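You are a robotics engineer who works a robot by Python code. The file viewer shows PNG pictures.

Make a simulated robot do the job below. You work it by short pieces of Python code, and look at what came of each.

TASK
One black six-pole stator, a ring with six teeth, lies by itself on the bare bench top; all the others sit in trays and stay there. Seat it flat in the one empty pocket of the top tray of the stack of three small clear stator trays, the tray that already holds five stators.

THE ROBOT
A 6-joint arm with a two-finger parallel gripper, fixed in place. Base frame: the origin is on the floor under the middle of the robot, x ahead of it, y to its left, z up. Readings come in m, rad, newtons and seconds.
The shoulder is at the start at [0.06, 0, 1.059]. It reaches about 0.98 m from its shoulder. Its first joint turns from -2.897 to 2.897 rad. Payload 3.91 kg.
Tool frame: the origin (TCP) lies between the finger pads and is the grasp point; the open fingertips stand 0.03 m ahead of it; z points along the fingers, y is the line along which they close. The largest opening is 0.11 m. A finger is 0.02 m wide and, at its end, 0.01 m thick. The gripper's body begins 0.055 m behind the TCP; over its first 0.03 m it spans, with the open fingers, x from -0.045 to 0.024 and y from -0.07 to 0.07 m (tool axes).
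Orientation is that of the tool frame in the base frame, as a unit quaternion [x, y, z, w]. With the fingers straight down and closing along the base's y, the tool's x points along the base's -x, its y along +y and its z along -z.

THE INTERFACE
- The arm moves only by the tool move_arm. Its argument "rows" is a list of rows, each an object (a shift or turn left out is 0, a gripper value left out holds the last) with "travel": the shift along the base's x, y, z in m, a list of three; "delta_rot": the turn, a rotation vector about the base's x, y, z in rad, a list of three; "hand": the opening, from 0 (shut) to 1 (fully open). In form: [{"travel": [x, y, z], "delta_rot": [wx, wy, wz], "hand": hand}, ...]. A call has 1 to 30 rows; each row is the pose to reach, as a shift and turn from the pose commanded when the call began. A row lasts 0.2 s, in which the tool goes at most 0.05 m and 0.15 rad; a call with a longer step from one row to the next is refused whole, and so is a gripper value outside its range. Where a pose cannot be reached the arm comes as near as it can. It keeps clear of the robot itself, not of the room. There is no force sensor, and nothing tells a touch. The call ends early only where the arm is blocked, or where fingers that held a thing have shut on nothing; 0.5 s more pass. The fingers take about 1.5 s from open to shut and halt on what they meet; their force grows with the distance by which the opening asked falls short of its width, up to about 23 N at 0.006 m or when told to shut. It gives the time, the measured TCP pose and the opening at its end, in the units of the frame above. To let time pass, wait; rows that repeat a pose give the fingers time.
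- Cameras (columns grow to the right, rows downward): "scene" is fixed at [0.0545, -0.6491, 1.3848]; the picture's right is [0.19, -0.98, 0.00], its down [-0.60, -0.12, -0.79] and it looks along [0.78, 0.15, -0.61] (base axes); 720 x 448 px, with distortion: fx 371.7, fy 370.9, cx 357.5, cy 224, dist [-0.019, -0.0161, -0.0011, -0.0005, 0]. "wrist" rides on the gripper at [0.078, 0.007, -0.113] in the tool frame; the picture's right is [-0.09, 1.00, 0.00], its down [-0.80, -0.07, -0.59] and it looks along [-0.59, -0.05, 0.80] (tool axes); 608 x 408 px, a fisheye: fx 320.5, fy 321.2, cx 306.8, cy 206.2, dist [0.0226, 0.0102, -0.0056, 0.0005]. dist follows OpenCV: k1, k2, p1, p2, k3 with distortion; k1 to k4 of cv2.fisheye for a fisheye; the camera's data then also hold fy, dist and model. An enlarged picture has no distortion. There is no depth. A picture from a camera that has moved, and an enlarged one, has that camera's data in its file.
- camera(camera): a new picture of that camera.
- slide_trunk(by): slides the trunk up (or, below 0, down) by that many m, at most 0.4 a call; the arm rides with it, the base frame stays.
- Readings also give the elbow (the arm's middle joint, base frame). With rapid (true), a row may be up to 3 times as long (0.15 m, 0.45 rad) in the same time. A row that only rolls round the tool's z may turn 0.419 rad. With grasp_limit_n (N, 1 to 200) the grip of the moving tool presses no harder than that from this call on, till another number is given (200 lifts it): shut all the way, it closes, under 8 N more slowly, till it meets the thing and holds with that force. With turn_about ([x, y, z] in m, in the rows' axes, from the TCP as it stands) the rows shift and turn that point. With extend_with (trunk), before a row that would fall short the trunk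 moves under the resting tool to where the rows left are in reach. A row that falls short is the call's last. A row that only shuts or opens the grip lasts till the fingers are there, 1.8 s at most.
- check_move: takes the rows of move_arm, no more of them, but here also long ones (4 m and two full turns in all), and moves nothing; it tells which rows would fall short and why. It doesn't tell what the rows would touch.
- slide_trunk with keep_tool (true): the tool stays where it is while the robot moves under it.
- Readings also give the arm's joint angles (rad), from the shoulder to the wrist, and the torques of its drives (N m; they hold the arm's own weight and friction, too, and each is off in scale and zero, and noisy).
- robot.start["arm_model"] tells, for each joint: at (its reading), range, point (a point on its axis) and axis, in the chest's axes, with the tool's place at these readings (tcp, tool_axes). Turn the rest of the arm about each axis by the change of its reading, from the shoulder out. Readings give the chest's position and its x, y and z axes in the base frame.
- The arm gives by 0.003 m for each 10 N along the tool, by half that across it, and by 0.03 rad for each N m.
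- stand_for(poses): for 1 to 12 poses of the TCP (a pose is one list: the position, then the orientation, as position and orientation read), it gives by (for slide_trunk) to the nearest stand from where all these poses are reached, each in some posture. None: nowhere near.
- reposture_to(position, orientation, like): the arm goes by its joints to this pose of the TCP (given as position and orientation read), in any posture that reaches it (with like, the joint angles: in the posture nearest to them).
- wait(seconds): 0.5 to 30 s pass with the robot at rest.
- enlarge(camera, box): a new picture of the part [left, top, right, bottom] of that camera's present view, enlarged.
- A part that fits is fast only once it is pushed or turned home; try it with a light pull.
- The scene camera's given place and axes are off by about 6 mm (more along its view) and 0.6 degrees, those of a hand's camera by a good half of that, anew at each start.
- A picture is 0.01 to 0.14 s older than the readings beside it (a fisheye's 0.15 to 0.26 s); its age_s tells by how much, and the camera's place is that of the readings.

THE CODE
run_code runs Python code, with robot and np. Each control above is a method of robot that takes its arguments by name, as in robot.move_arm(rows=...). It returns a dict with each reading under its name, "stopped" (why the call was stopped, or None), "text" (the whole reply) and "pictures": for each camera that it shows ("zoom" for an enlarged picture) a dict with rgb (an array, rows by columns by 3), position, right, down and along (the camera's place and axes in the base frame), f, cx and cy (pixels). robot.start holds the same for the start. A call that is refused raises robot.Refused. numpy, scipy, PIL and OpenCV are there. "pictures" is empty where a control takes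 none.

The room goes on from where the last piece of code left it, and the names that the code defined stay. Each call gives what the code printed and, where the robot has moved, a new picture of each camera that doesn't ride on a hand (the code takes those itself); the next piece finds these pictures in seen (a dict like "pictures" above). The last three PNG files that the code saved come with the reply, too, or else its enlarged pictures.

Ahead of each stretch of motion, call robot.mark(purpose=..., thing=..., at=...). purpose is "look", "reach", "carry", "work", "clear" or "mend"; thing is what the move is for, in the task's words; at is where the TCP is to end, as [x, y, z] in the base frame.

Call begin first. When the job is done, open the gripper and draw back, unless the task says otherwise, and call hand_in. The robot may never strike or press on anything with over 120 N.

Request:
begin()

```text
The code runs in /workdir/runs/start0.
clock: 0.0
position: [0.5496, -0.1288, 1.1117]
orientation: [0.0, 1.0, 0.0, 0.0]
grip_width: 0.11
joint angles: [0.258, 0.291, 0.0, 1.693, 0.0, 1.155, -0.257]
joint torques: [1.18, -18.12, 3.16, -8.54, -0.07, -0.26, 0.22]
elbow: [0.204, -0.0385, 1.4303]
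trunk travel left (down, up): [-0.484, 0.126]
chest position: [0.0013, 0.0005, 1.0585]
chest axes: [[1.0, -0.0004, -0.0001], [0.0004, 1.0, 0.0], [0.0001, 0.0, 1.0]]
at 0 s; pictures: scene
```

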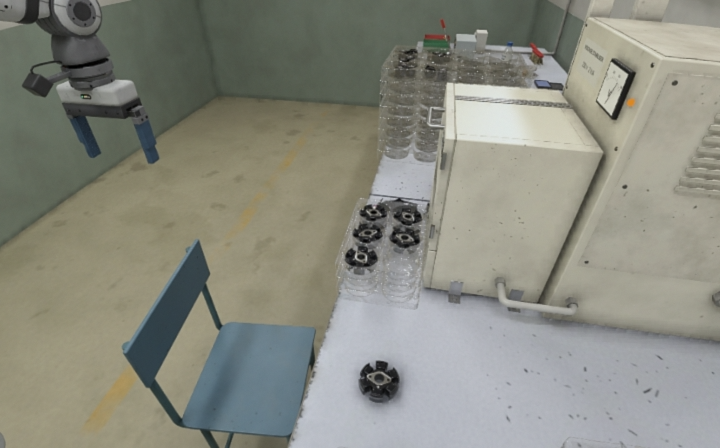

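```python
from PIL import Image
import cv2
print(robot.start.keys())
print(robot.start['text'])
print(robot.start['arm_model'])
sc=robot.start['pictures']['scene']
print({k:v for k,v in sc.items() if k!='rgb'})
z1=robot.enlarge(camera='scene',box=[320,185,450,315])
z2=robot.enlarge(camera='scene',box=[340,345,420,420])
w=robot.camera(camera='wrist')
for z in (z1,z2): print({k:(v if k!='rgb' else v.shape) for k,v in z['pictures']['zoom'].items()})
print({k:(v if k!='rgb' else v.shape) for k,v in w['pictures']['wrist'].items()})
Image.fromarray(z1['pictures']['zoom']['rgb']).save('z1.png')
Image.fromarray(z2['pictures']['zoom']['rgb']).save('z2.png')
Image.fromarray(w['pictures']['wrist']['rgb']).save('w0.png')
```

```text
dict_keys(['stopped', 'text', 'clock', 'position', 'orientation', 'grip_width', 'joint angles', 'joint torques', 'elbow', 'trunk travel left (down, up)', 'chest position', 'chest axes', 'pictures', 'arm_model'])
clock: 0.0
position: [0.5496, -0.1288, 1.1117]
orientation: [0.0, 1.0, 0.0, 0.0]
grip_width: 0.11
joint angles: [0.258, 0.291, 0.0, 1.693, 0.0, 1.155, -0.257]
joint torques: [1.18, -18.12, 3.16, -8.54, -0.07, -0.26, 0.22]
elbow: [0.204, -0.0385, 1.4303]
trunk travel left (down, up): [-0.484, 0.126]
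chest position: [0.0013, 0.0005, 1.0585]
chest axes: [[1.0, -0.0004, -0.0001], [0.0004, 1.0, 0.0], [0.0001, 0.0, 1.0]]
{'at': [0.25779, 0.29147, 0.0, 1.69384, 0.0, 1.15628, -0.25744], 'range': [[-2.86234, 2.86234], [-1.46608, 2.05949], [0.0, 0.0], [0.03491, 2.56563], [-2.86234, 2.86234], [-2.00713, 2.00713], [-3.00197, 3.00197]], 'point': [[0.0599, 0.0, -0.1598], [0.0599, 0.0, 0.0002], [0.0932, -0.0088, 0.1151], [0.206, -0.0386, 0.3724], [0.3255, -0.0701, 0.3594], [0.5482, -0.1288, 0.2581], [0.5482, -0.1288, 0.1881]], 'axis': [[0.0001, 0.0, -1.0], [0.255, 0.967, 0.0], [0.0, 0.0, 0.0], [0.255, 0.967, 0.0], [0.8851, -0.2334, -0.4026], [0.2549, 0.967, 0.0], [0.0002, -0.0001, -1.0]], 'slides': [False, False, False, False, False, False, False], 'tcp': [0.5482, -0.1288, 0.0531], 'tool_axes': [[-1.0, 0.0004, -0.0002], [0.0004, 1.0, -0.0001], [0.0002, -0.0001, -1.0]]}
{'position': array([ 0.0545, -0.6491,  1.3848]), 'right': array([ 0.1911, -0.9816,  0.    ]), 'down': array([-0.5961, -0.1161, -0.7945]), 'along': array([ 0.7798,  0.1519, -0.6073]), 'f': 371.7, 'cx': 357.5, 'cy': 224.0, 'fy': 370.9, 'dist': array([-0.019 , -0.0161, -0.0011, -0.0005,  0.    ]), 'model': 'radial', 'age_s': 0.083}
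{'position': array([ 0.0545, -0.6491,  1.3848]), 'right': array([ 0.1911, -0.9816,  0.    ]), 'down': array([-0.5961, -0.1161, -0.7945]), 'along': array([ 0.7798,  0.1519, -0.6073]), 'f': 1279.6, 'cx': 264.8, 'cy': 134.6, 'age_s': 0.083, 'rgb': (450, 720, 3)}
{'position': array([ 0.0545, -0.6491,  1.3848]), 'right': array([ 0.1911, -0.9816,  0.    ]), 'down': array([-0.5961, -0.1161, -0.7945]), 'along': array([ 0.7798,  0.1519, -0.6073]), 'f': 2183.7, 'cx': 226.3, 'cy': -714.8, 'age_s': 0.083, 'rgb': (450, 720, 3)}
{'position': array([ 0.4694, -0.1239,  1.2255]), 'right': array([0.0878, 0.9962, 0.0013]), 'down': array([ 0.8005, -0.0713,  0.595 ]), 'along': array([ 0.5929, -0.0512, -0.8036]), 'f': 320.5, 'cx': 306.8, 'cy': 206.2, 'fy': 321.2, 'dist': array([ 0.0226,  0.0102, -0.0056,  0.0005]), 'model': 'fisheye', 'age_s': 0.182, 'rgb': (408, 608, 3)}
at 0 s; pictures: z1.png, z2.png, w0.png
```

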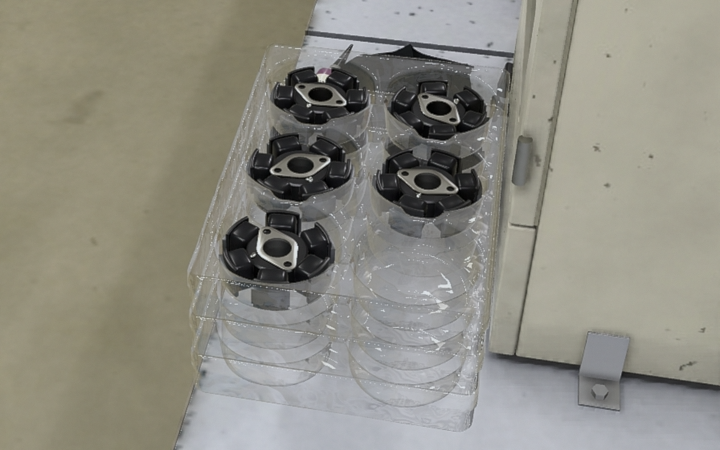

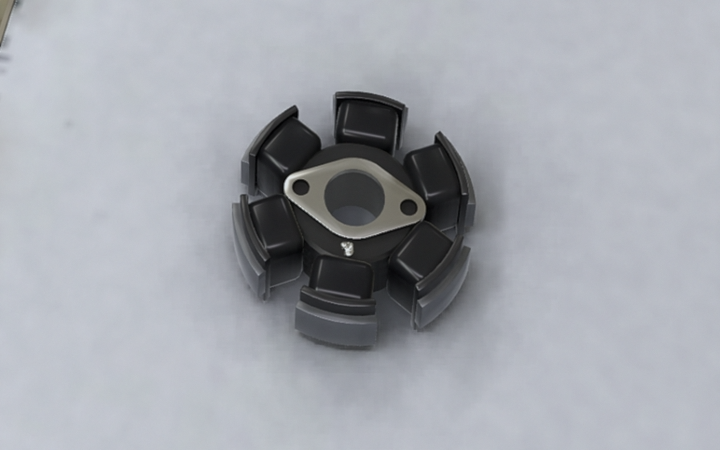

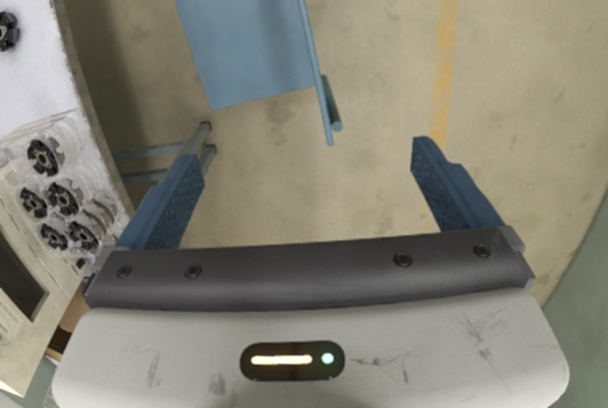

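```python
def ray(p,u,v):
    if p.get('model')=='fisheye':
        K=np.array([[p['f'],0,p['cx']],[0,p['fy'],p['cy']],[0,0,1.]])
        x,y=cv2.fisheye.undistortPoints(np.array([[[u,v]]],float),K,np.array(p['dist'],float))[0,0]
    elif p.get('model')=='radial':
        K=np.array([[p['f'],0,p['cx']],[0,p['fy'],p['cy']],[0,0,1.]])
        x,y=cv2.undistortPoints(np.array([[[u,v]]],float),K,np.array(p['dist'],float))[0,0]
    else:
        x,y=(u-p['cx'])/p['f'],(v-p['cy'])/p['f']
    d=x*np.array(p['right'])+y*np.array(p['down'])+np.array(p['along'])
    return np.array(p['position']),d/np.linalg.norm(d)
def onz(p,u,v,z):
    o,d=ray(p,u,v); return o+d*(z-o[2])/d[2]
def proj(p,X):
    X=np.atleast_2d(X)-p['position']
    c=np.stack([X@p['right'],X@p['down'],X@p['along']],1)
    if p.get('model')=='fisheye':
        K=np.array([[p['f'],0,p['cx']],[0,p['fy'],p['cy']],[0,0,1.]])
        return cv2.fisheye.projectPoints(c[None],np.zeros(3),np.zeros(3),K,np.array(p['dist'],float))[0][0]
    if p.get('model')=='radial':
        K=np.array([[p['f'],0,p['cx']],[0,p['fy'],p['cy']],[0,0,1.]])
        return cv2.projectPoints(c,np.zeros(3),np.zeros(3),K,np.array(p['dist'],float))[0][:,0]
    return np.stack([p['cx']+p['f']*c[:,0]/c[:,2],p['cy']+p['f']*c[:,1]/c[:,2]],1)
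def tri(rs):
    A=np.zeros((3,3));b=np.zeros(3)
    for o,d in rs:
        M=np.eye(3)-np.outer(d,d);A+=M;b+=M@o
    X=np.linalg.solve(A,b)
    return X,[float(np.linalg.norm(np.cross(X-o,d))) for o,d in rs]
def info(p): print({k:(v if k!='rgb' else v.shape) for k,v in p.items()})
def zoom(cam,box,name):
    p=robot.enlarge(camera=cam,box=box)['pictures']['zoom']
    Image.fromarray(p['rgb']).save(name); info(p); return p
Z1=z1['pictures']['zoom'];Z2=z2['pictures']['zoom'];W0=w['pictures']['wrist']
W1=zoom('wrist',[0,110,150,270],'w1.png')
W2=zoom('wrist',[0,0,70,70],'w2.png')
Z3=zoom('scene',[335,230,435,315],'z3.png')
```

```text
{'position': array([ 0.4694, -0.1239,  1.2255]), 'right': array([0.0878, 0.9962, 0.0013]), 'down': array([ 0.8005, -0.0713,  0.595 ]), 'along': array([ 0.5929, -0.0512, -0.8036]), 'f': 687.0, 'cx': 971.2, 'cy': 357.4, 'age_s': 0.182, 'rgb': (608, 608, 3)}
{'position': array([ 0.4694, -0.1239,  1.2255]), 'right': array([0.0878, 0.9962, 0.0013]), 'down': array([ 0.8005, -0.0713,  0.595 ]), 'along': array([ 0.5929, -0.0512, -0.8036]), 'f': 830.8, 'cx': 1405.1, 'cy': 1003.8, 'age_s': 0.182, 'rgb': (608, 608, 3)}
{'position': array([ 0.0545, -0.6491,  1.3848]), 'right': array([ 0.1911, -0.9816,  0.    ]), 'down': array([-0.5961, -0.1161, -0.7945]), 'along': array([ 0.7798,  0.1519, -0.6073]), 'f': 1956.6, 'cx': 214.5, 'cy': -31.8, 'age_s': 0.083, 'rgb': (450, 720, 3)}
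at 0 s; pictures: w1.png, w2.png, z3.png
```

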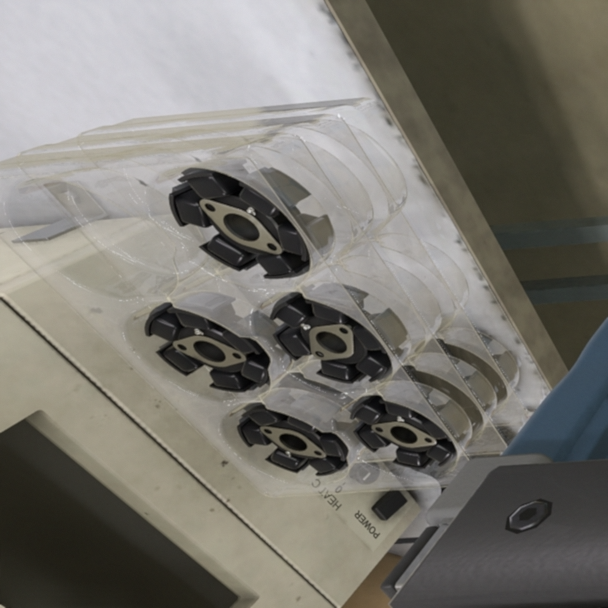

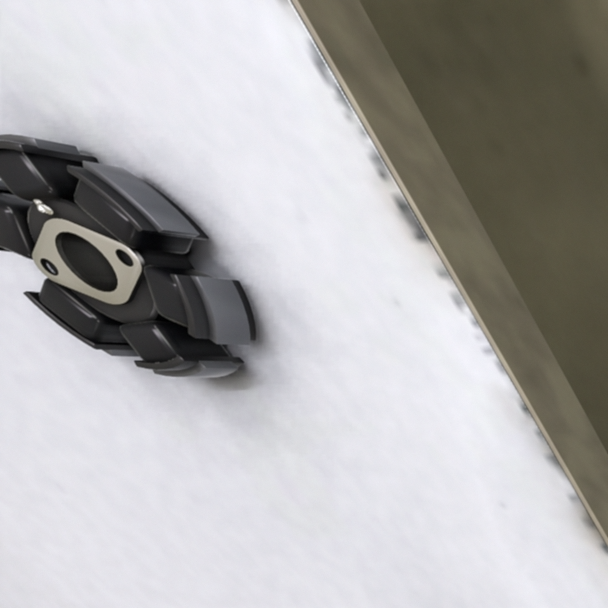

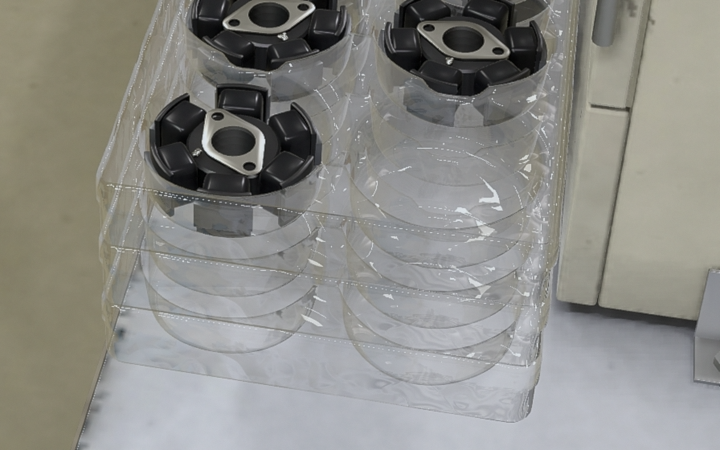

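```python
pairs={'nearL':((Z1,277.5,247),(W1,240,227)),
'midL':((Z1,300,164),(W1,331,342)),
'midR':((Z1,427.5,180.5),(W1,210,352)),
'farL':((Z1,321,94),(W1,403,435)),
'farR':((Z1,438.5,108),(W1,292,440)),
'loose':((Z2,354.5,198),(W2,87,262)),
'looseh1':((Z2,301,187),(W2,125,258)),
'looseh2':((Z2,408.5,207),(W2,48,266))}
P={}
for k,(a,b) in pairs.items():
    X,e=tri([ray(*a),ray(*b)]);P[k]=X;print(k,X.round(4),np.round(e,4))
z=P['loose'][2]
for uv in [(335,93),(407,105),(297,106),(248,152),(240,200),(268,268),(301,295),(376,305),(418,290),(463,237),(470,185),(440,132)]:
    X=onz(Z2,*uv,z-0.002);d=X-onz(Z2,354.5,198,z);print(uv,X.round(4),np.hypot(*d[:2]).round(4),np.degrees(np.arctan2(d[1],d[0])).round(1))
print(onz(Z2,325,198,z)-onz(Z2,385,198,z))
```

```text
nearL [ 0.6048 -0.5488  0.8718] [0.0016 0.0016]
midL [ 0.6844 -0.5486  0.8718] [0.0017 0.0017]
midR [ 0.6847 -0.6303  0.8714] [0.0012 0.0012]
farL [ 0.7644 -0.5497  0.8712] [0.0013 0.0013]
farR [ 0.7623 -0.6305  0.8716] [0.0018 0.0018]
loose [ 0.3881 -0.6201  0.8037] [0.0016 0.0016]
looseh1 [ 0.3884 -0.6046  0.8038] [0.0016 0.0016]
looseh2 [ 0.388  -0.6354  0.8043] [0.0016 0.0016]
(335, 93) [ 0.4225 -0.6102  0.8017] 0.0345 17.9
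(407, 105) [ 0.4227 -0.6317  0.8017] 0.0348 -18.2
(297, 106) [ 0.4162 -0.5999  0.8017] 0.0338 38.3
(248, 152) [ 0.3989 -0.5884  0.8017] 0.0337 74.0
(240, 200) [ 0.384  -0.5889  0.8017] 0.0324 100.1
(268, 268) [ 0.3658 -0.6002  0.8017] 0.0315 139.2
(301, 295) [ 0.36   -0.6104  0.8017] 0.0314 160.7
(376, 305) [ 0.3611 -0.631   0.8017] 0.0303 -160.3
(418, 290) [ 0.3675 -0.6417  0.8017] 0.0305 -136.6
(463, 237) [ 0.3851 -0.6522  0.8017] 0.0317 -98.2
(470, 185) [ 0.401  -0.6525  0.8017] 0.0337 -70.3
(440, 132) [ 0.4159 -0.6422  0.8017] 0.0338 -39.2
[-0.00324775  0.01668232  0.        ]
at 0 s; pictures: none, as the robot has not moved
```

```python
def crop(p,box,s,name,pts=None,lines=None,grid=20):
    im=cv2.resize(np.ascontiguousarray(p['rgb'][box[1]:box[3],box[0]:box[2]]),None,fx=s,fy=s,interpolation=cv2.INTER_CUBIC)
    f=lambda uv:(int(round((uv[0]-box[0]+.5)*s-.5)),int(round((uv[1]-box[1]+.5)*s-.5)))
    if grid:
        for u in range((box[0]//grid+1)*grid,box[2],grid):
            x=f((u,0))[0];cv2.line(im,(x,0),(x,8),(255,0,0),1);cv2.putText(im,str(u),(x-12,20),0,0.38,(255,0,0),1)
        for v in range((box[1]//grid+1)*grid,box[3],grid):
            y=f((0,v))[1];cv2.line(im,(0,y),(8,y),(255,0,0),1);cv2.putText(im,str(v),(10,y+4),0,0.38,(255,0,0),1)
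    for L,c in (lines or []):
        uv=proj(p,L)
        cv2.polylines(im,[np.array([f(q) for q in uv],np.int32)],False,c,1,cv2.LINE_AA)
    for X in (pts or []):
        cv2.drawMarker(im,f(proj(p,X)[0]),(255,0,0),cv2.MARKER_CROSS,8,1)
    Image.fromarray(im).save(name)
def circ(c,r,z):
    a=np.linspace(0,2*np.pi,90);return np.stack([c[0]+r*np.cos(a),c[1]+r*np.sin(a),np.full_like(a,z)],1)
crop(Z2,[210,70,500,370],3,'c1.png')
crop(Z3,[80,20,600,440],2,'c2.png',grid=40)
Z4=zoom('scene',[340,70,620,330],'z4.png')
```

```text
{'position': array([ 0.0545, -0.6491,  1.3848]), 'right': array([ 0.1911, -0.9816,  0.    ]), 'down': array([-0.5961, -0.1161, -0.7945]), 'along': array([ 0.7798,  0.1519, -0.6073]), 'f': 629.4, 'cx': 147.7, 'cy': 266.2, 'age_s': 0.083, 'rgb': (450, 720, 3)}
at 0 s; pictures: c1.png, c2.png, z4.png
```

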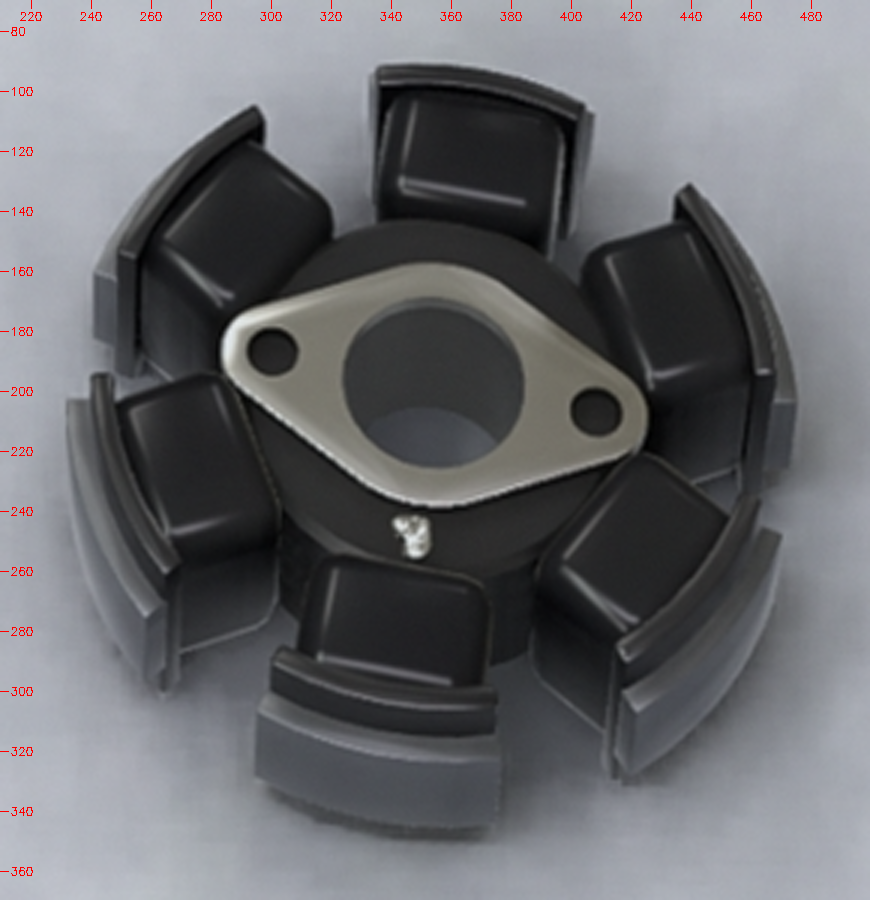

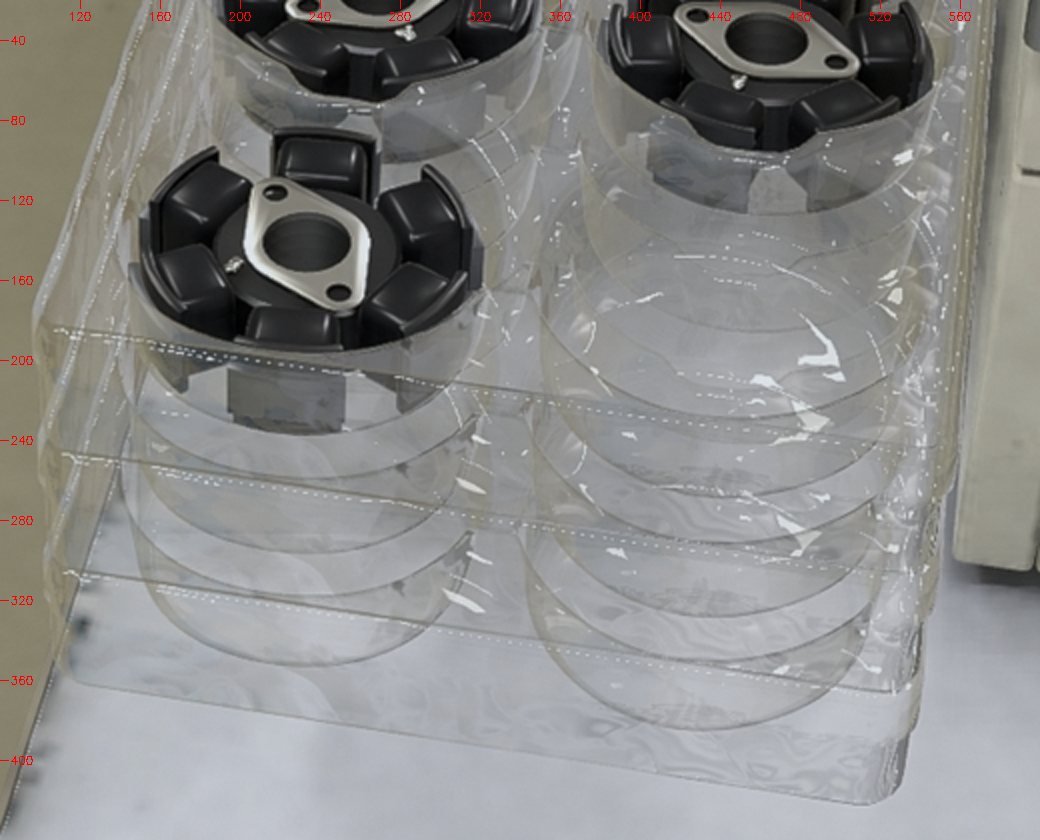

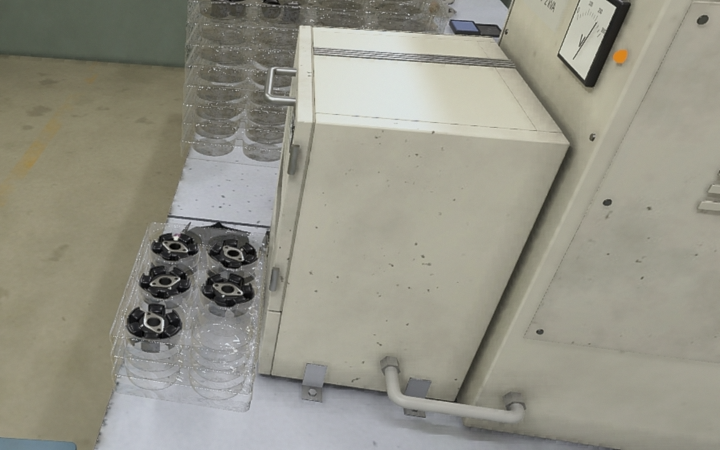

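```python
c1=lambda x,y:(210+(x+.5)/3-.5,70+(y+.5)/3-.5)
c2=lambda x,y:(80+(x+.5)/2-.5,20+(y+.5)/2-.5)
from scipy.optimize import least_squares
tops=[(379,66),(587,102),(256,104),(119,250),(91,374),(165,574),(273,661),(497,701),(628,661),(760,500),(774,372),(690,183)]
C=onz(Z2,*c1(434,381),P['loose'][2]);print(C)
def res(q): return [np.hypot(*(onz(Z2,*c1(*t),q[0])-C)[:2])-q[1] for t in tops]
r=least_squares(res,[0.8,0.033]);print(r.x,np.round(r.fun,4));zt=r.x[0]
print([np.degrees(np.arctan2(*(onz(Z2,*c1(*t),zt)-C)[1::-1])).round(1) for t in tops])
st=[(593,112),(94,275),(67,399),(147,620),(257,711),(499,754),(636,710),(781,535),(796,399)]
def res(q): return [np.hypot(*(onz(Z2,*c1(*t),q[0])-C)[:2])-q[1] for t in st]
r=least_squares(res,[0.8,0.033]);print('steel top',r.x,np.round(r.fun,4))
st=[(94,340),(146,685),(256,776),(499,821),(628,775),(790,468)]
r=least_squares(res,[0.8,0.033]);print('steel bot',r.x,np.round(r.fun,4))
def height(p,top,bot,z):
    X=onz(p,*top,z);o,d=ray(p,*bot);t=((X-o)[:2]@d[:2])/(d[:2]@d[:2]);return X,o+t*d
print(height(Z2,c1(618,650),c1(606,772),zt))
print(height(Z2,c1(119,250),c1(119,372),zt))
# tray edges
for zb in (0.772,0.776,0.78):
    print(zb,'tray bottom',onz(Z3,*c2(75,682),zb),onz(Z3,*c2(870,805),zb),'oven',onz(Z3,*c2(957,558),zb),onz(Z3,*c2(1035,570),zb))
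print(height(Z4,(259,373),(296,122),0.78))
print(tri([ray(Z3,*c2(40,322)),ray(W1,247,146)]))
```

```text
[ 0.3900394  -0.62070215  0.80374534]
[0.80534366 0.03225781] [ 0.      0.0002 -0.     -0.0001  0.0002  0.0002  0.     -0.0002  0.0002
 -0.0001 -0.0002 -0.0001]
[np.float64(18.1), np.float64(-18.9), np.float64(41.1), np.float64(78.3), np.float64(101.4), np.float64(138.6), np.float64(161.3), np.float64(-161.5), np.float64(-138.8), np.float64(-102.2), np.float64(-79.0), np.float64(-41.7)]
steel top [0.80038958 0.03458635] [ 0.0001 -0.0001  0.0001  0.0002  0.0002 -0.0002 -0.     -0.0001 -0.0001]
steel bot [0.78853636 0.0346013 ] [-0.0001  0.0001  0.0001 -0.     -0.0001  0.0001]
(array([ 0.36648283, -0.64101813,  0.80534366]), array([ 0.36648389, -0.64105921,  0.78335039]))
(array([ 0.39659047, -0.58920521,  0.80534366]), array([ 0.3966142 , -0.58934107,  0.78377039]))
0.772 tray bottom [ 0.57459062 -0.50731264  0.772     ] [ 0.57373315 -0.66897289  0.772     ] oven [ 0.64345361 -0.68229578  0.772     ] [ 0.64315673 -0.69859666  0.772     ]
0.776 tray bottom [ 0.57119578 -0.50823815  0.776     ] [ 0.5703439  -0.66884317  0.776     ] oven [ 0.63960927 -0.68207909  0.776     ] [ 0.63931433 -0.69827357  0.776     ]
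0.78 tray bottom [ 0.56780093 -0.50916365  0.78      ] [ 0.56695465 -0.66871345  0.78      ] oven [ 0.63576492 -0.68186241  0.78      ] [ 0.63547192 -0.69795049  0.78      ]
(array([ 0.6351188 , -0.68282483,  0.78      ]), array([ 0.63521982, -0.68098497,  1.12791857]))
(array([ 0.56144831, -0.50507497,  0.88025134]), [0.003847729913998805, 0.0038477299139987285])
at 0 s; pictures: none, as the robot has not moved
```

```python
W3=zoom('wrist',[0,120,100,220],'w3.png')
Z5=zoom('scene',[360,225,440,290],'z5.png')
```

```text
{'position': array([ 0.4694, -0.1239,  1.2255]), 'right': array([0.0878, 0.9962, 0.0013]), 'down': array([ 0.8005, -0.0713,  0.595 ]), 'along': array([ 0.5929, -0.0512, -0.8036]), 'f': 922.0, 'cx': 1292.5, 'cy': 457.1, 'age_s': 0.182, 'rgb': (608, 608, 3)}
{'position': array([ 0.0545, -0.6491,  1.3848]), 'right': array([ 0.1911, -0.9816,  0.    ]), 'down': array([-0.5961, -0.1161, -0.7945]), 'along': array([ 0.7798,  0.1519, -0.6073]), 'f': 2559.3, 'cx': 66.5, 'cy': -6.7, 'age_s': 0.083, 'rgb': (450, 720, 3)}
at 0 s; pictures: w3.png, z5.png
```

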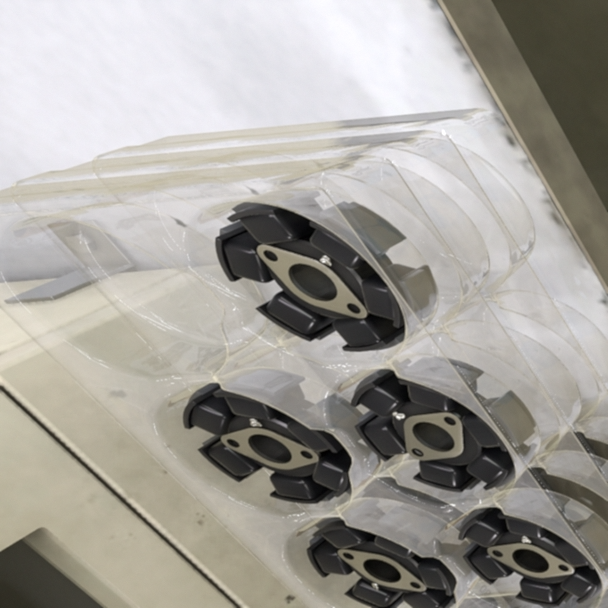

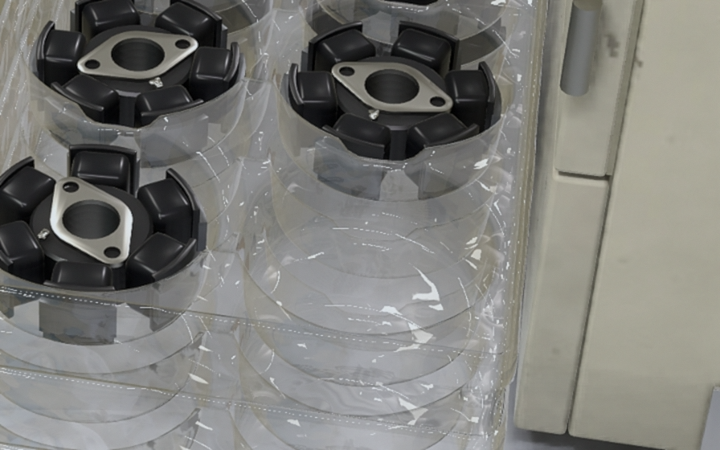

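```python
hubs={k:onz(*pairs[k][0],0.8716) for k in ['nearL','midL','midR','farL','farR']}
for k,v in hubs.items(): print(k,v.round(4))
def fitc(p,pts,z):
    X=np.array([onz(p,*t,z) for t in pts])[:,:2]
    r=least_squares(lambda q:np.hypot(*(X-q[:2]).T)-q[2],[*X.mean(0),0.037]);return r.x.round(4),np.abs(r.fun).max().round(4)
rim=[c2(*t) for t in [(541,320),(560,362),(600,393),(660,415),(720,418),(790,412),(860,388),(905,350),(700,256),(760,262),(810,278)]]
for z in (0.868,0.872,0.876,0.88):
    print(z,fitc(Z3,rim,z),'edge',onz(Z3,*c2(60,333),z).round(4),onz(Z3,*c2(930,448),z).round(4), 'rimL near',onz(Z3,*c2(310,353),z).round(4))
zb=0.7835
print(onz(Z3,*c2(75,682),zb),onz(Z3,*c2(870,805),zb))
for t in [(60,333),(65,455),(68,573)]:
    o,d=ray(Z3,*c2(*t));print(o+d*(0.565-o[0])/d[0])
Z6=zoom('scene',[0,0,200,180],'z6.png')
Z7=zoom('scene',[380,240,430,285],'z7.png')
crop(W3,[0,120,420,460],2,'c3.png',grid=40)
```

```text
nearL [ 0.6073 -0.5491  0.8716]
midL [ 0.6873 -0.5488  0.8716]
midR [ 0.6863 -0.6306  0.8716]
farL [ 0.7661 -0.5499  0.8716]
farR [ 0.7652 -0.6308  0.8716]
0.868 (array([ 0.5995, -0.6286,  0.027 ]), np.float64(0.0091)) edge [ 0.5767 -0.5069  0.868 ] [ 0.5777 -0.6708  0.868 ] rimL near [ 0.5805 -0.5544  0.868 ]
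0.872 (array([ 0.5953, -0.6288,  0.0268]), np.float64(0.0091)) edge [ 0.5727 -0.508   0.872 ] [ 0.5737 -0.6706  0.872 ] rimL near [ 0.5764 -0.5552  0.872 ]
0.876 (array([ 0.5911, -0.6289,  0.0266]), np.float64(0.009)) edge [ 0.5686 -0.5091  0.876 ] [ 0.5696 -0.6704  0.876 ] rimL near [ 0.5723 -0.5559  0.876 ]
0.88 (array([ 0.5868, -0.6291,  0.0264]), np.float64(0.0089)) edge [ 0.5646 -0.5102  0.88  ] [ 0.5656 -0.6703  0.88  ] rimL near [ 0.5682 -0.5566  0.88  ]
[ 0.56483044 -0.50997347  0.7835    ] [ 0.56398906 -0.66859995  0.7835    ]
[ 0.565      -0.5100555   0.87959716]
[ 0.565      -0.50996494  0.84760163]
[ 0.565      -0.50950137  0.81490475]
{'position': array([ 0.0545, -0.6491,  1.3848]), 'right': array([ 0.1911, -0.9816,  0.    ]), 'down': array([-0.5961, -0.1161, -0.7945]), 'along': array([ 0.7798,  0.1519, -0.6073]), 'f': 863.0, 'cx': 906.4, 'cy': 552.5, 'age_s': 0.083, 'rgb': (450, 720, 3)}
{'position': array([ 0.0545, -0.6491,  1.3848]), 'right': array([ 0.1911, -0.9816,  0.    ]), 'down': array([-0.5961, -0.1161, -0.7945]), 'along': array([ 0.7798,  0.1519, -0.6073]), 'f': 3698.4, 'cx': -113.5, 'cy': -159.6, 'age_s': 0.083, 'rgb': (450, 720, 3)}
at 0 s; pictures: z6.png, z7.png, c3.png
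```

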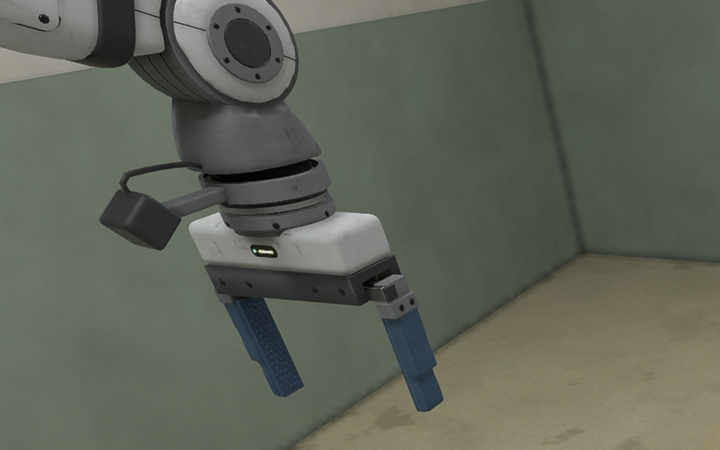

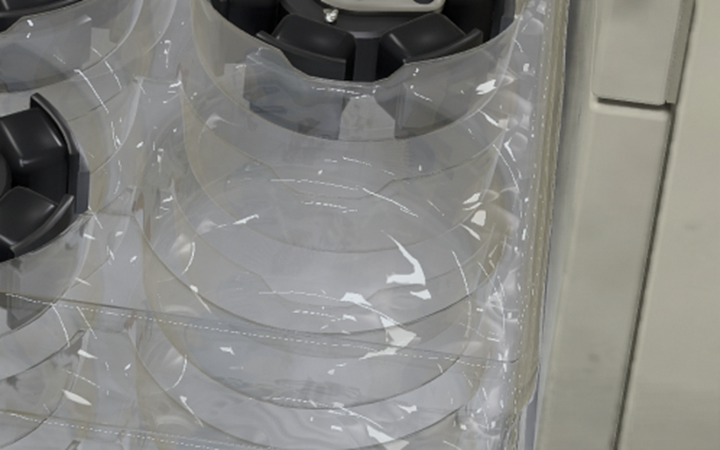

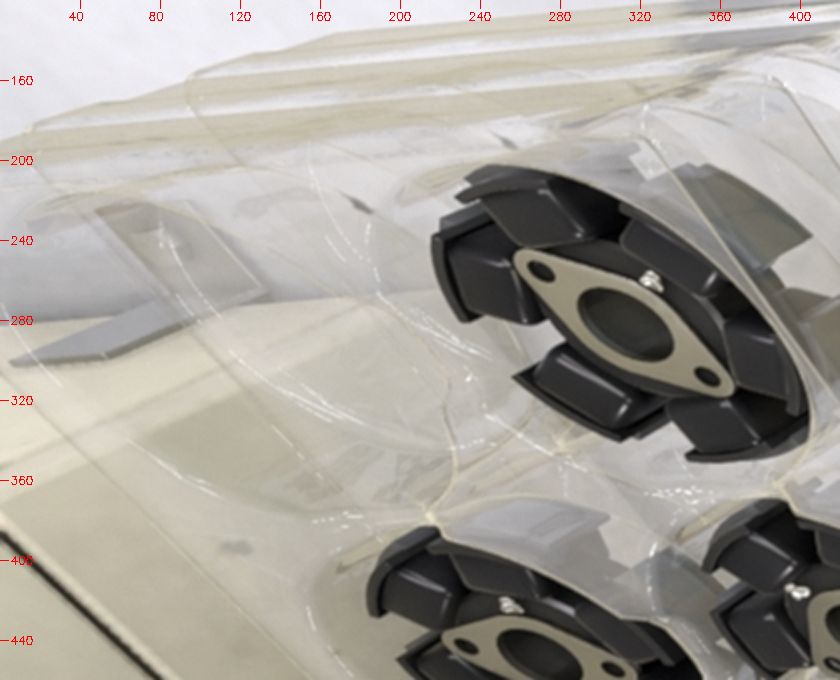

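```python
from scipy.spatial.transform import Rotation as Rot
F1=zoom('wrist',[140,135,240,205],'f1.png')
F2=zoom('wrist',[385,120,485,190],'f2.png')
R0=Rot.from_quat([0,1,0,0])
p0=np.array(robot.start['position'])
def finger_lines(p,R,wd):
    L=[]
    for s in (-1,1):
        pts=np.array([[0.01,s*wd/2,-0.02],[0.01,s*wd/2,0.03],[-0.01,s*wd/2,0.03],[-0.01,s*wd/2,-0.02]])
        L.append((p+R.apply(pts),(255,0,0)))
        pts=np.array([[0.01,s*wd/2,0.03],[0.01,s*(wd/2+0.01),0.03],[0.01,s*(wd/2+0.01),0.01]])
        L.append((p+R.apply(pts),(255,255,0)))
    return L
for F,n in((F1,'f1.png'),(F2,'f2.png')):
    h,w_=F['rgb'].shape[:2]
    crop(F,[0,0,w_,h],1.5,n,lines=finger_lines(p0,R0,0.11),grid=40)
print(robot.check_move(rows=[{'travel':list(np.array([0.389,-0.62,0.885])-p0),'delta_rot':[0,0,-np.radians(30)]},{'travel':list(np.array([0.389,-0.62,0.83])-p0),'delta_rot':[0,0,-np.radians(30)]},{'travel':list(np.array([0.45,-0.62,0.96])-p0),'delta_rot':[0,0,-np.radians(45)]},{'travel':list(np.array([0.606,-0.63,0.96])-p0),'delta_rot':[0,0,-np.radians(60)]},{'travel':list(np.array([0.606,-0.63,0.905])-p0),'delta_rot':[0,0,-np.radians(60)]}])['text'])
```

```text
{'position': array([ 0.4694, -0.1239,  1.2255]), 'right': array([0.0878, 0.9962, 0.0013]), 'down': array([ 0.8005, -0.0713,  0.595 ]), 'along': array([ 0.5929, -0.0512, -0.8036]), 'f': 1657.6, 'cx': 958.1, 'cy': 510.8, 'age_s': 0.182, 'rgb': (608, 608, 3)}
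{'position': array([ 0.4694, -0.1239,  1.2255]), 'right': array([0.0878, 0.9962, 0.0013]), 'down': array([ 0.8005, -0.0713,  0.595 ]), 'along': array([ 0.5929, -0.0512, -0.8036]), 'f': 1589.8, 'cx': -395.8, 'cy': 586.9, 'age_s': 0.182, 'rgb': (608, 608, 3)}
would fall short: row 4, 5 (row 4: the arm is stretched; short by 0.103 m and 0.175 rad; no clear posture reaches the last pose from here; with extend_with the robot looks for a place from which the rows are in reach)
at 0 s; pictures: scene, f1.png, f2.png
```

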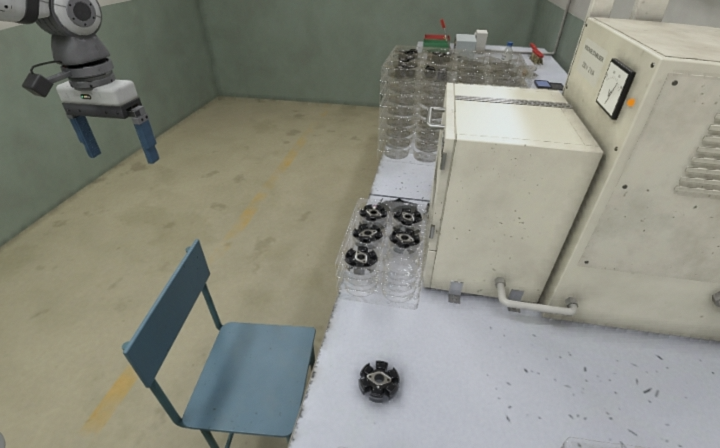

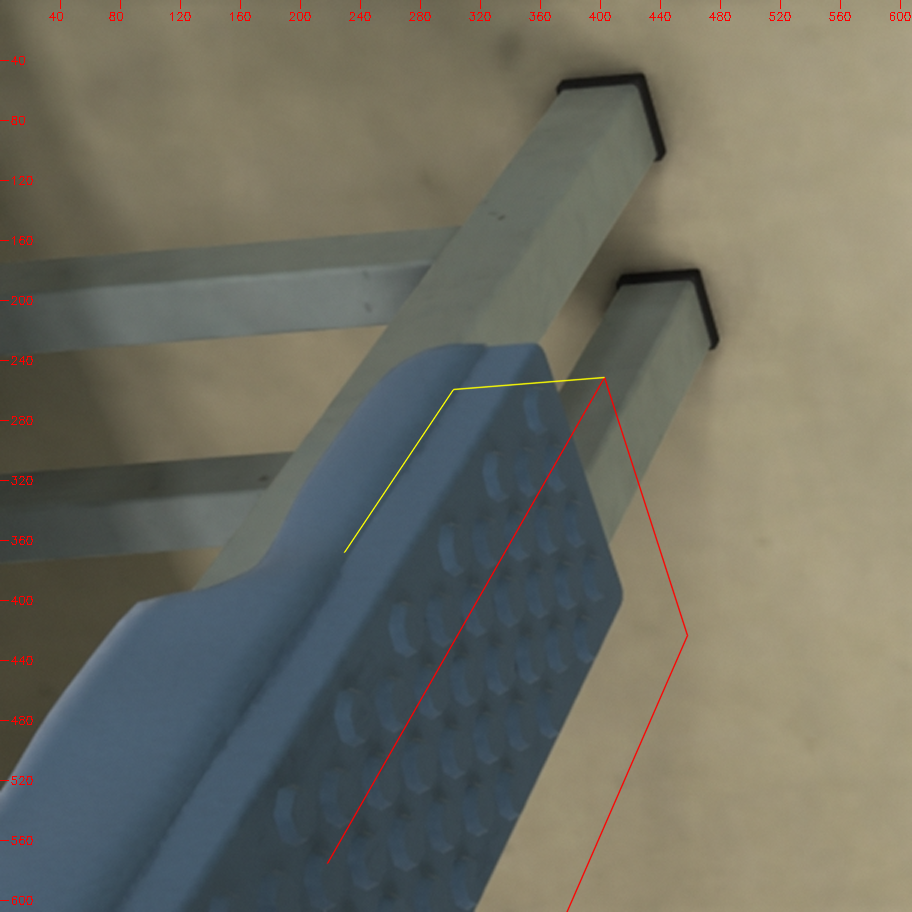

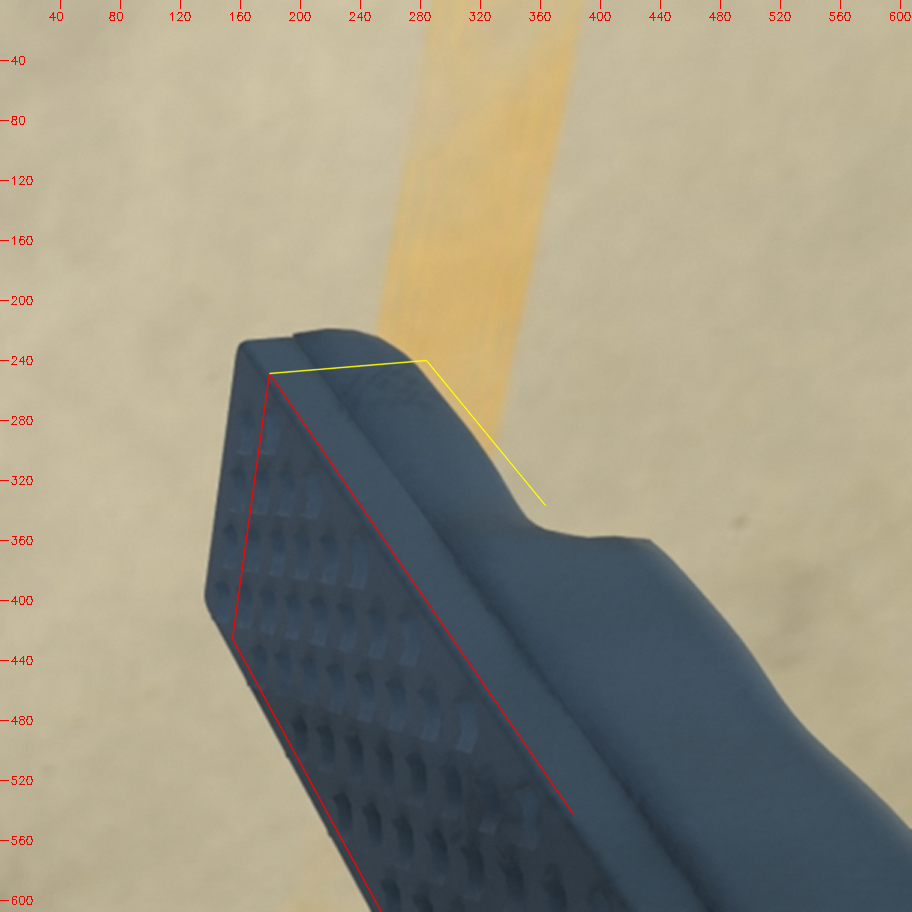

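```python
def toolR(az,lean):
    a=np.radians(az);l=np.radians(lean)
    rho=np.array([np.cos(a),np.sin(a),0]);up=np.array([0,0,1.])
    z=np.sin(l)*rho-np.cos(l)*up;x=-np.cos(l)*rho-np.sin(l)*up
    return Rot.from_matrix(np.stack([x,np.cross(z,x),z],1)),rho
def tcp_for(Cxy,zc,az,lean,back=0.003):
    R,rho=toolR(az,lean)
    return np.array([Cxy[0],Cxy[1],zc])-back*rho-R.apply([0.01,0,0.03]),R
for az2,lean in [(-30,22),(-30,25),(-30,28),(-45,20),(-45,22),(-45,25)]:
    ps=[tcp_for((0.389,-0.6205),0.85,-30,lean),tcp_for((0.389,-0.6205),0.80,-30,lean),tcp_for((0.45,-0.6205),0.93,-30,lean),tcp_for((0.606,-0.63),0.925,az2,lean),tcp_for((0.606,-0.63),0.88,az2,lean)]
    r=robot.check_move(rows=[{'travel':list(p-p0),'delta_rot':list((R*R0.inv()).as_rotvec())} for p,R in ps])
    p,R=ps[3];wr=p-R.apply([0,0,0.205])
    print(az2,lean,np.linalg.norm(wr-[0.0612,0.0005,1.0587]).round(4),r['text'])
```

```text
-30 22 0.7616 every row is in reach
-30 25 0.7505 every row is in reach
-30 28 0.7395 every row is in reach
-45 20 0.7649 every row is in reach
-45 22 0.7569 every row is in reach
-45 25 0.745 every row is in reach
at 0 s; pictures: scene
```

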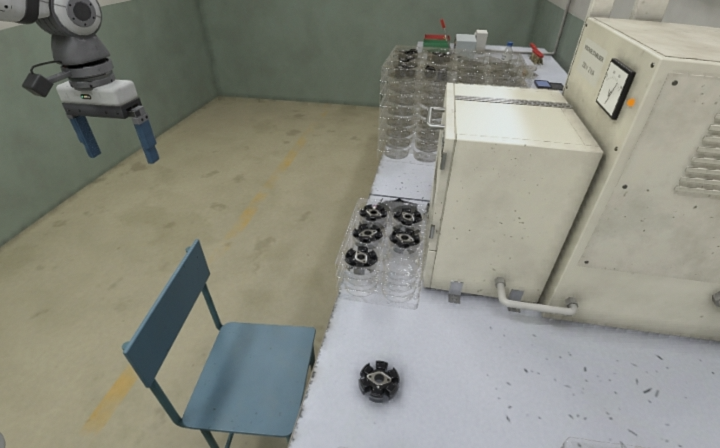

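```python
S0=robot.enlarge(camera='scene',box=[65,110,175,175])['pictures']['zoom']
cmd={'p':p0.copy(),'R':R0,'h':1.0}
def rows_to(way,R1=None,h1=None,n=10):
    # smooth Bezier path through control points, eased in and out
    from math import comb
    Pn=np.array([cmd['p']]+[np.array(q,float) for q in way]);k=len(Pn)-1
    u=np.linspace(0,1,400);B=sum(comb(k,i)*((1-u)**(k-i)*u**i)[:,None]*Pn[i] for i in range(k+1))
    L=np.r_[0,np.cumsum(np.linalg.norm(np.diff(B,axis=0),axis=1))];L=L/max(L[-1],1e-9)
    rv=np.zeros(3) if R1 is None else (R1*cmd['R'].inv()).as_rotvec()
    rows=[]
    for i in range(1,n+1):
        s=.5-.5*np.cos(np.pi*i/n)
        p=np.array([np.interp(s,L,B[:,j]) for j in range(3)])
        row={'travel':[float(v) for v in p-cmd['p']],'delta_rot':[float(v) for v in rv*s]}
        if h1 is not None: row['hand']=float(cmd['h']+(h1-cmd['h'])*s)
        rows.append(row)
    return rows
def go(way,R1=None,h1=None,n=10,**kw):
    r=robot.move_arm(rows=rows_to(way,R1,h1,n),**kw)
    cmd['p']=np.array(way[-1],float)
    if R1 is not None: cmd['R']=R1
    if h1 is not None: cmd['h']=h1
    print(r['text']);print('cmd',cmd['p'].round(4),cmd['R'].as_quat().round(4),'stopped',r['stopped']);return r
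AZ,LEAN=-30,24
RG,rho=toolR(AZ,LEAN)
pg,_=tcp_for((0.389,-0.6205),0.801,AZ,LEAN)
pre=pg+np.array([0,0,0.04])-0.012*rho
robot.mark(purpose='reach',thing='loose black six-pole stator',at=[float(v) for v in pg])
r1=go([pre+np.array([0,0.04,0.14]),pre],RG,0.82,n=22)
A0=robot.camera(camera='wrist')['pictures']['wrist'];info(A0)
Image.fromarray(A0['rgb']).save('a0.png')
Image.fromarray(S0['rgb']).save('s0.png')
```

```text
clock: 4.8
position: [0.3719, -0.6108, 0.8721]
orientation: [0.251, 0.945, -0.054, 0.202]
grip_width: 0.0917
joint angles: [1.173, 0.857, 0.0, 1.491, 0.531, 0.513, -1.082]
joint torques: [1.87, -27.21, 2.59, -7.48, 0.19, -0.69, 0.29]
elbow: [0.1882, -0.3026, 1.2923]
joints allow a turn about the tool's z of: [4.014, -1.92]
trunk travel left (down, up): [-0.484, 0.126]
chest position: [0.0014, 0.0004, 1.0586]
chest axes: [[1.0, -0.0003, -0.0002], [0.0003, 1.0, 0.0001], [0.0002, -0.0001, 1.0]]
cmd [ 0.3734 -0.6115  0.8725] [ 0.2532  0.9448 -0.0538  0.2008] stopped None
{'position': array([ 0.2716, -0.5478,  0.9439]), 'right': array([0.5652, 0.8241, 0.0375]), 'down': array([ 0.3877, -0.3055,  0.8696]), 'along': array([ 0.7281, -0.477 , -0.4923]), 'f': 320.5, 'cx': 306.8, 'cy': 206.2, 'fy': 321.2, 'dist': array([ 0.0226,  0.0102, -0.0056,  0.0005]), 'model': 'fisheye', 'age_s': 0.163, 'rgb': (408, 608, 3)}
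at 5 s; pictures: scene, a0.png, s0.png
```

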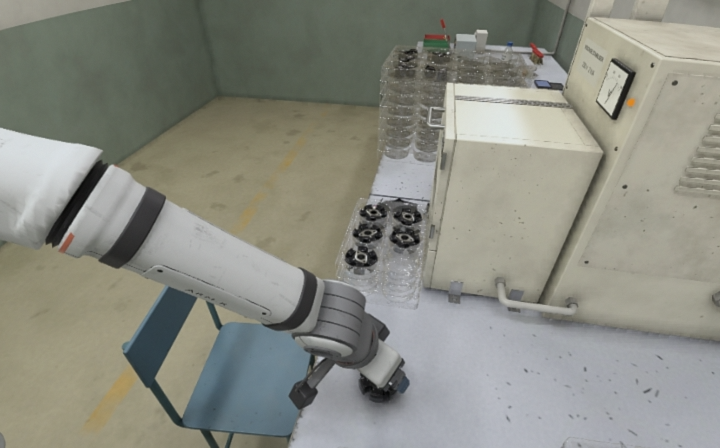

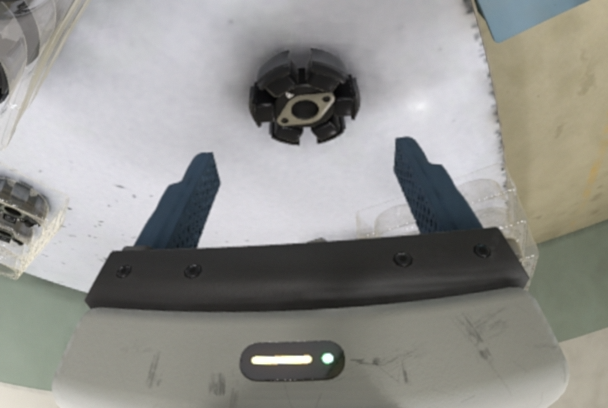

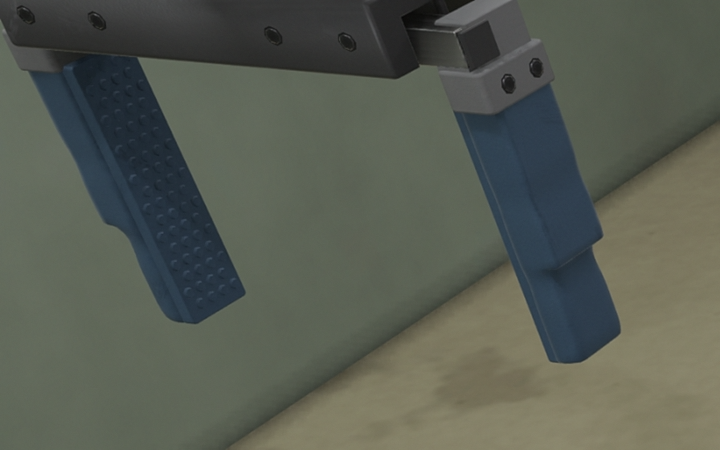

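```python
rr=robot.camera(camera='wrist');print(rr['text']);A0=rr['pictures']['wrist'];info(A0)
A1=zoom('wrist',[240,35,370,160],'a1.png')
A2=zoom('wrist',[160,125,260,225],'a2.png')
A3=zoom('wrist',[360,110,460,210],'a3.png')
A4=zoom('scene',[345,345,425,415],'a4.png')
def bright(p,g=0.6):
    q=dict(p);q['rgb']=(255*(p['rgb']/255.)**g).astype(np.uint8);return q
crop(bright(A1),[0,0,608,608],2,'a1.png',grid=40)
Image.fromarray(np.hstack([A2['rgb'],A3['rgb']])).save('a2.png')
Image.fromarray(A4['rgb']).save('a4.png')
```

```text
taken
{'position': array([ 0.2716, -0.5478,  0.9439]), 'right': array([0.5652, 0.8241, 0.0375]), 'down': array([ 0.3877, -0.3055,  0.8696]), 'along': array([ 0.7281, -0.477 , -0.4923]), 'f': 320.5, 'cx': 306.8, 'cy': 206.2, 'fy': 321.2, 'dist': array([ 0.0226,  0.0102, -0.0056,  0.0005]), 'model': 'fisheye', 'age_s': 0.163, 'rgb': (408, 608, 3)}
{'position': array([ 0.2716, -0.5478,  0.9439]), 'right': array([0.5652, 0.8241, 0.0375]), 'down': array([ 0.3877, -0.3055,  0.8696]), 'along': array([ 0.7281, -0.477 , -0.4923]), 'f': 1346.1, 'cx': 312.6, 'cy': 800.9, 'age_s': 0.163, 'rgb': (608, 608, 3)}
{'position': array([ 0.2716, -0.5478,  0.9439]), 'right': array([0.5652, 0.8241, 0.0375]), 'down': array([ 0.3877, -0.3055,  0.8696]), 'along': array([ 0.7281, -0.477 , -0.4923]), 'f': 1718.3, 'cx': 860.4, 'cy': 487.7, 'age_s': 0.163, 'rgb': (608, 608, 3)}
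{'position': array([ 0.2716, -0.5478,  0.9439]), 'right': array([0.5652, 0.8241, 0.0375]), 'down': array([ 0.3877, -0.3055,  0.8696]), 'along': array([ 0.7281, -0.477 , -0.4923]), 'f': 1673.9, 'cx': -280.6, 'cy': 571.1, 'age_s': 0.163, 'rgb': (608, 608, 3)}
{'position': array([ 0.0545, -0.6491,  1.3848]), 'right': array([ 0.1911, -0.9816,  0.    ]), 'down': array([-0.5961, -0.1161, -0.7945]), 'along': array([ 0.7798,  0.1519, -0.6073]), 'f': 2337.9, 'cx': 185.0, 'cy': -765.3, 'age_s': 0.063, 'rgb': (450, 720, 3)}
at 5 s; pictures: a1.png, a2.png, a4.png
```

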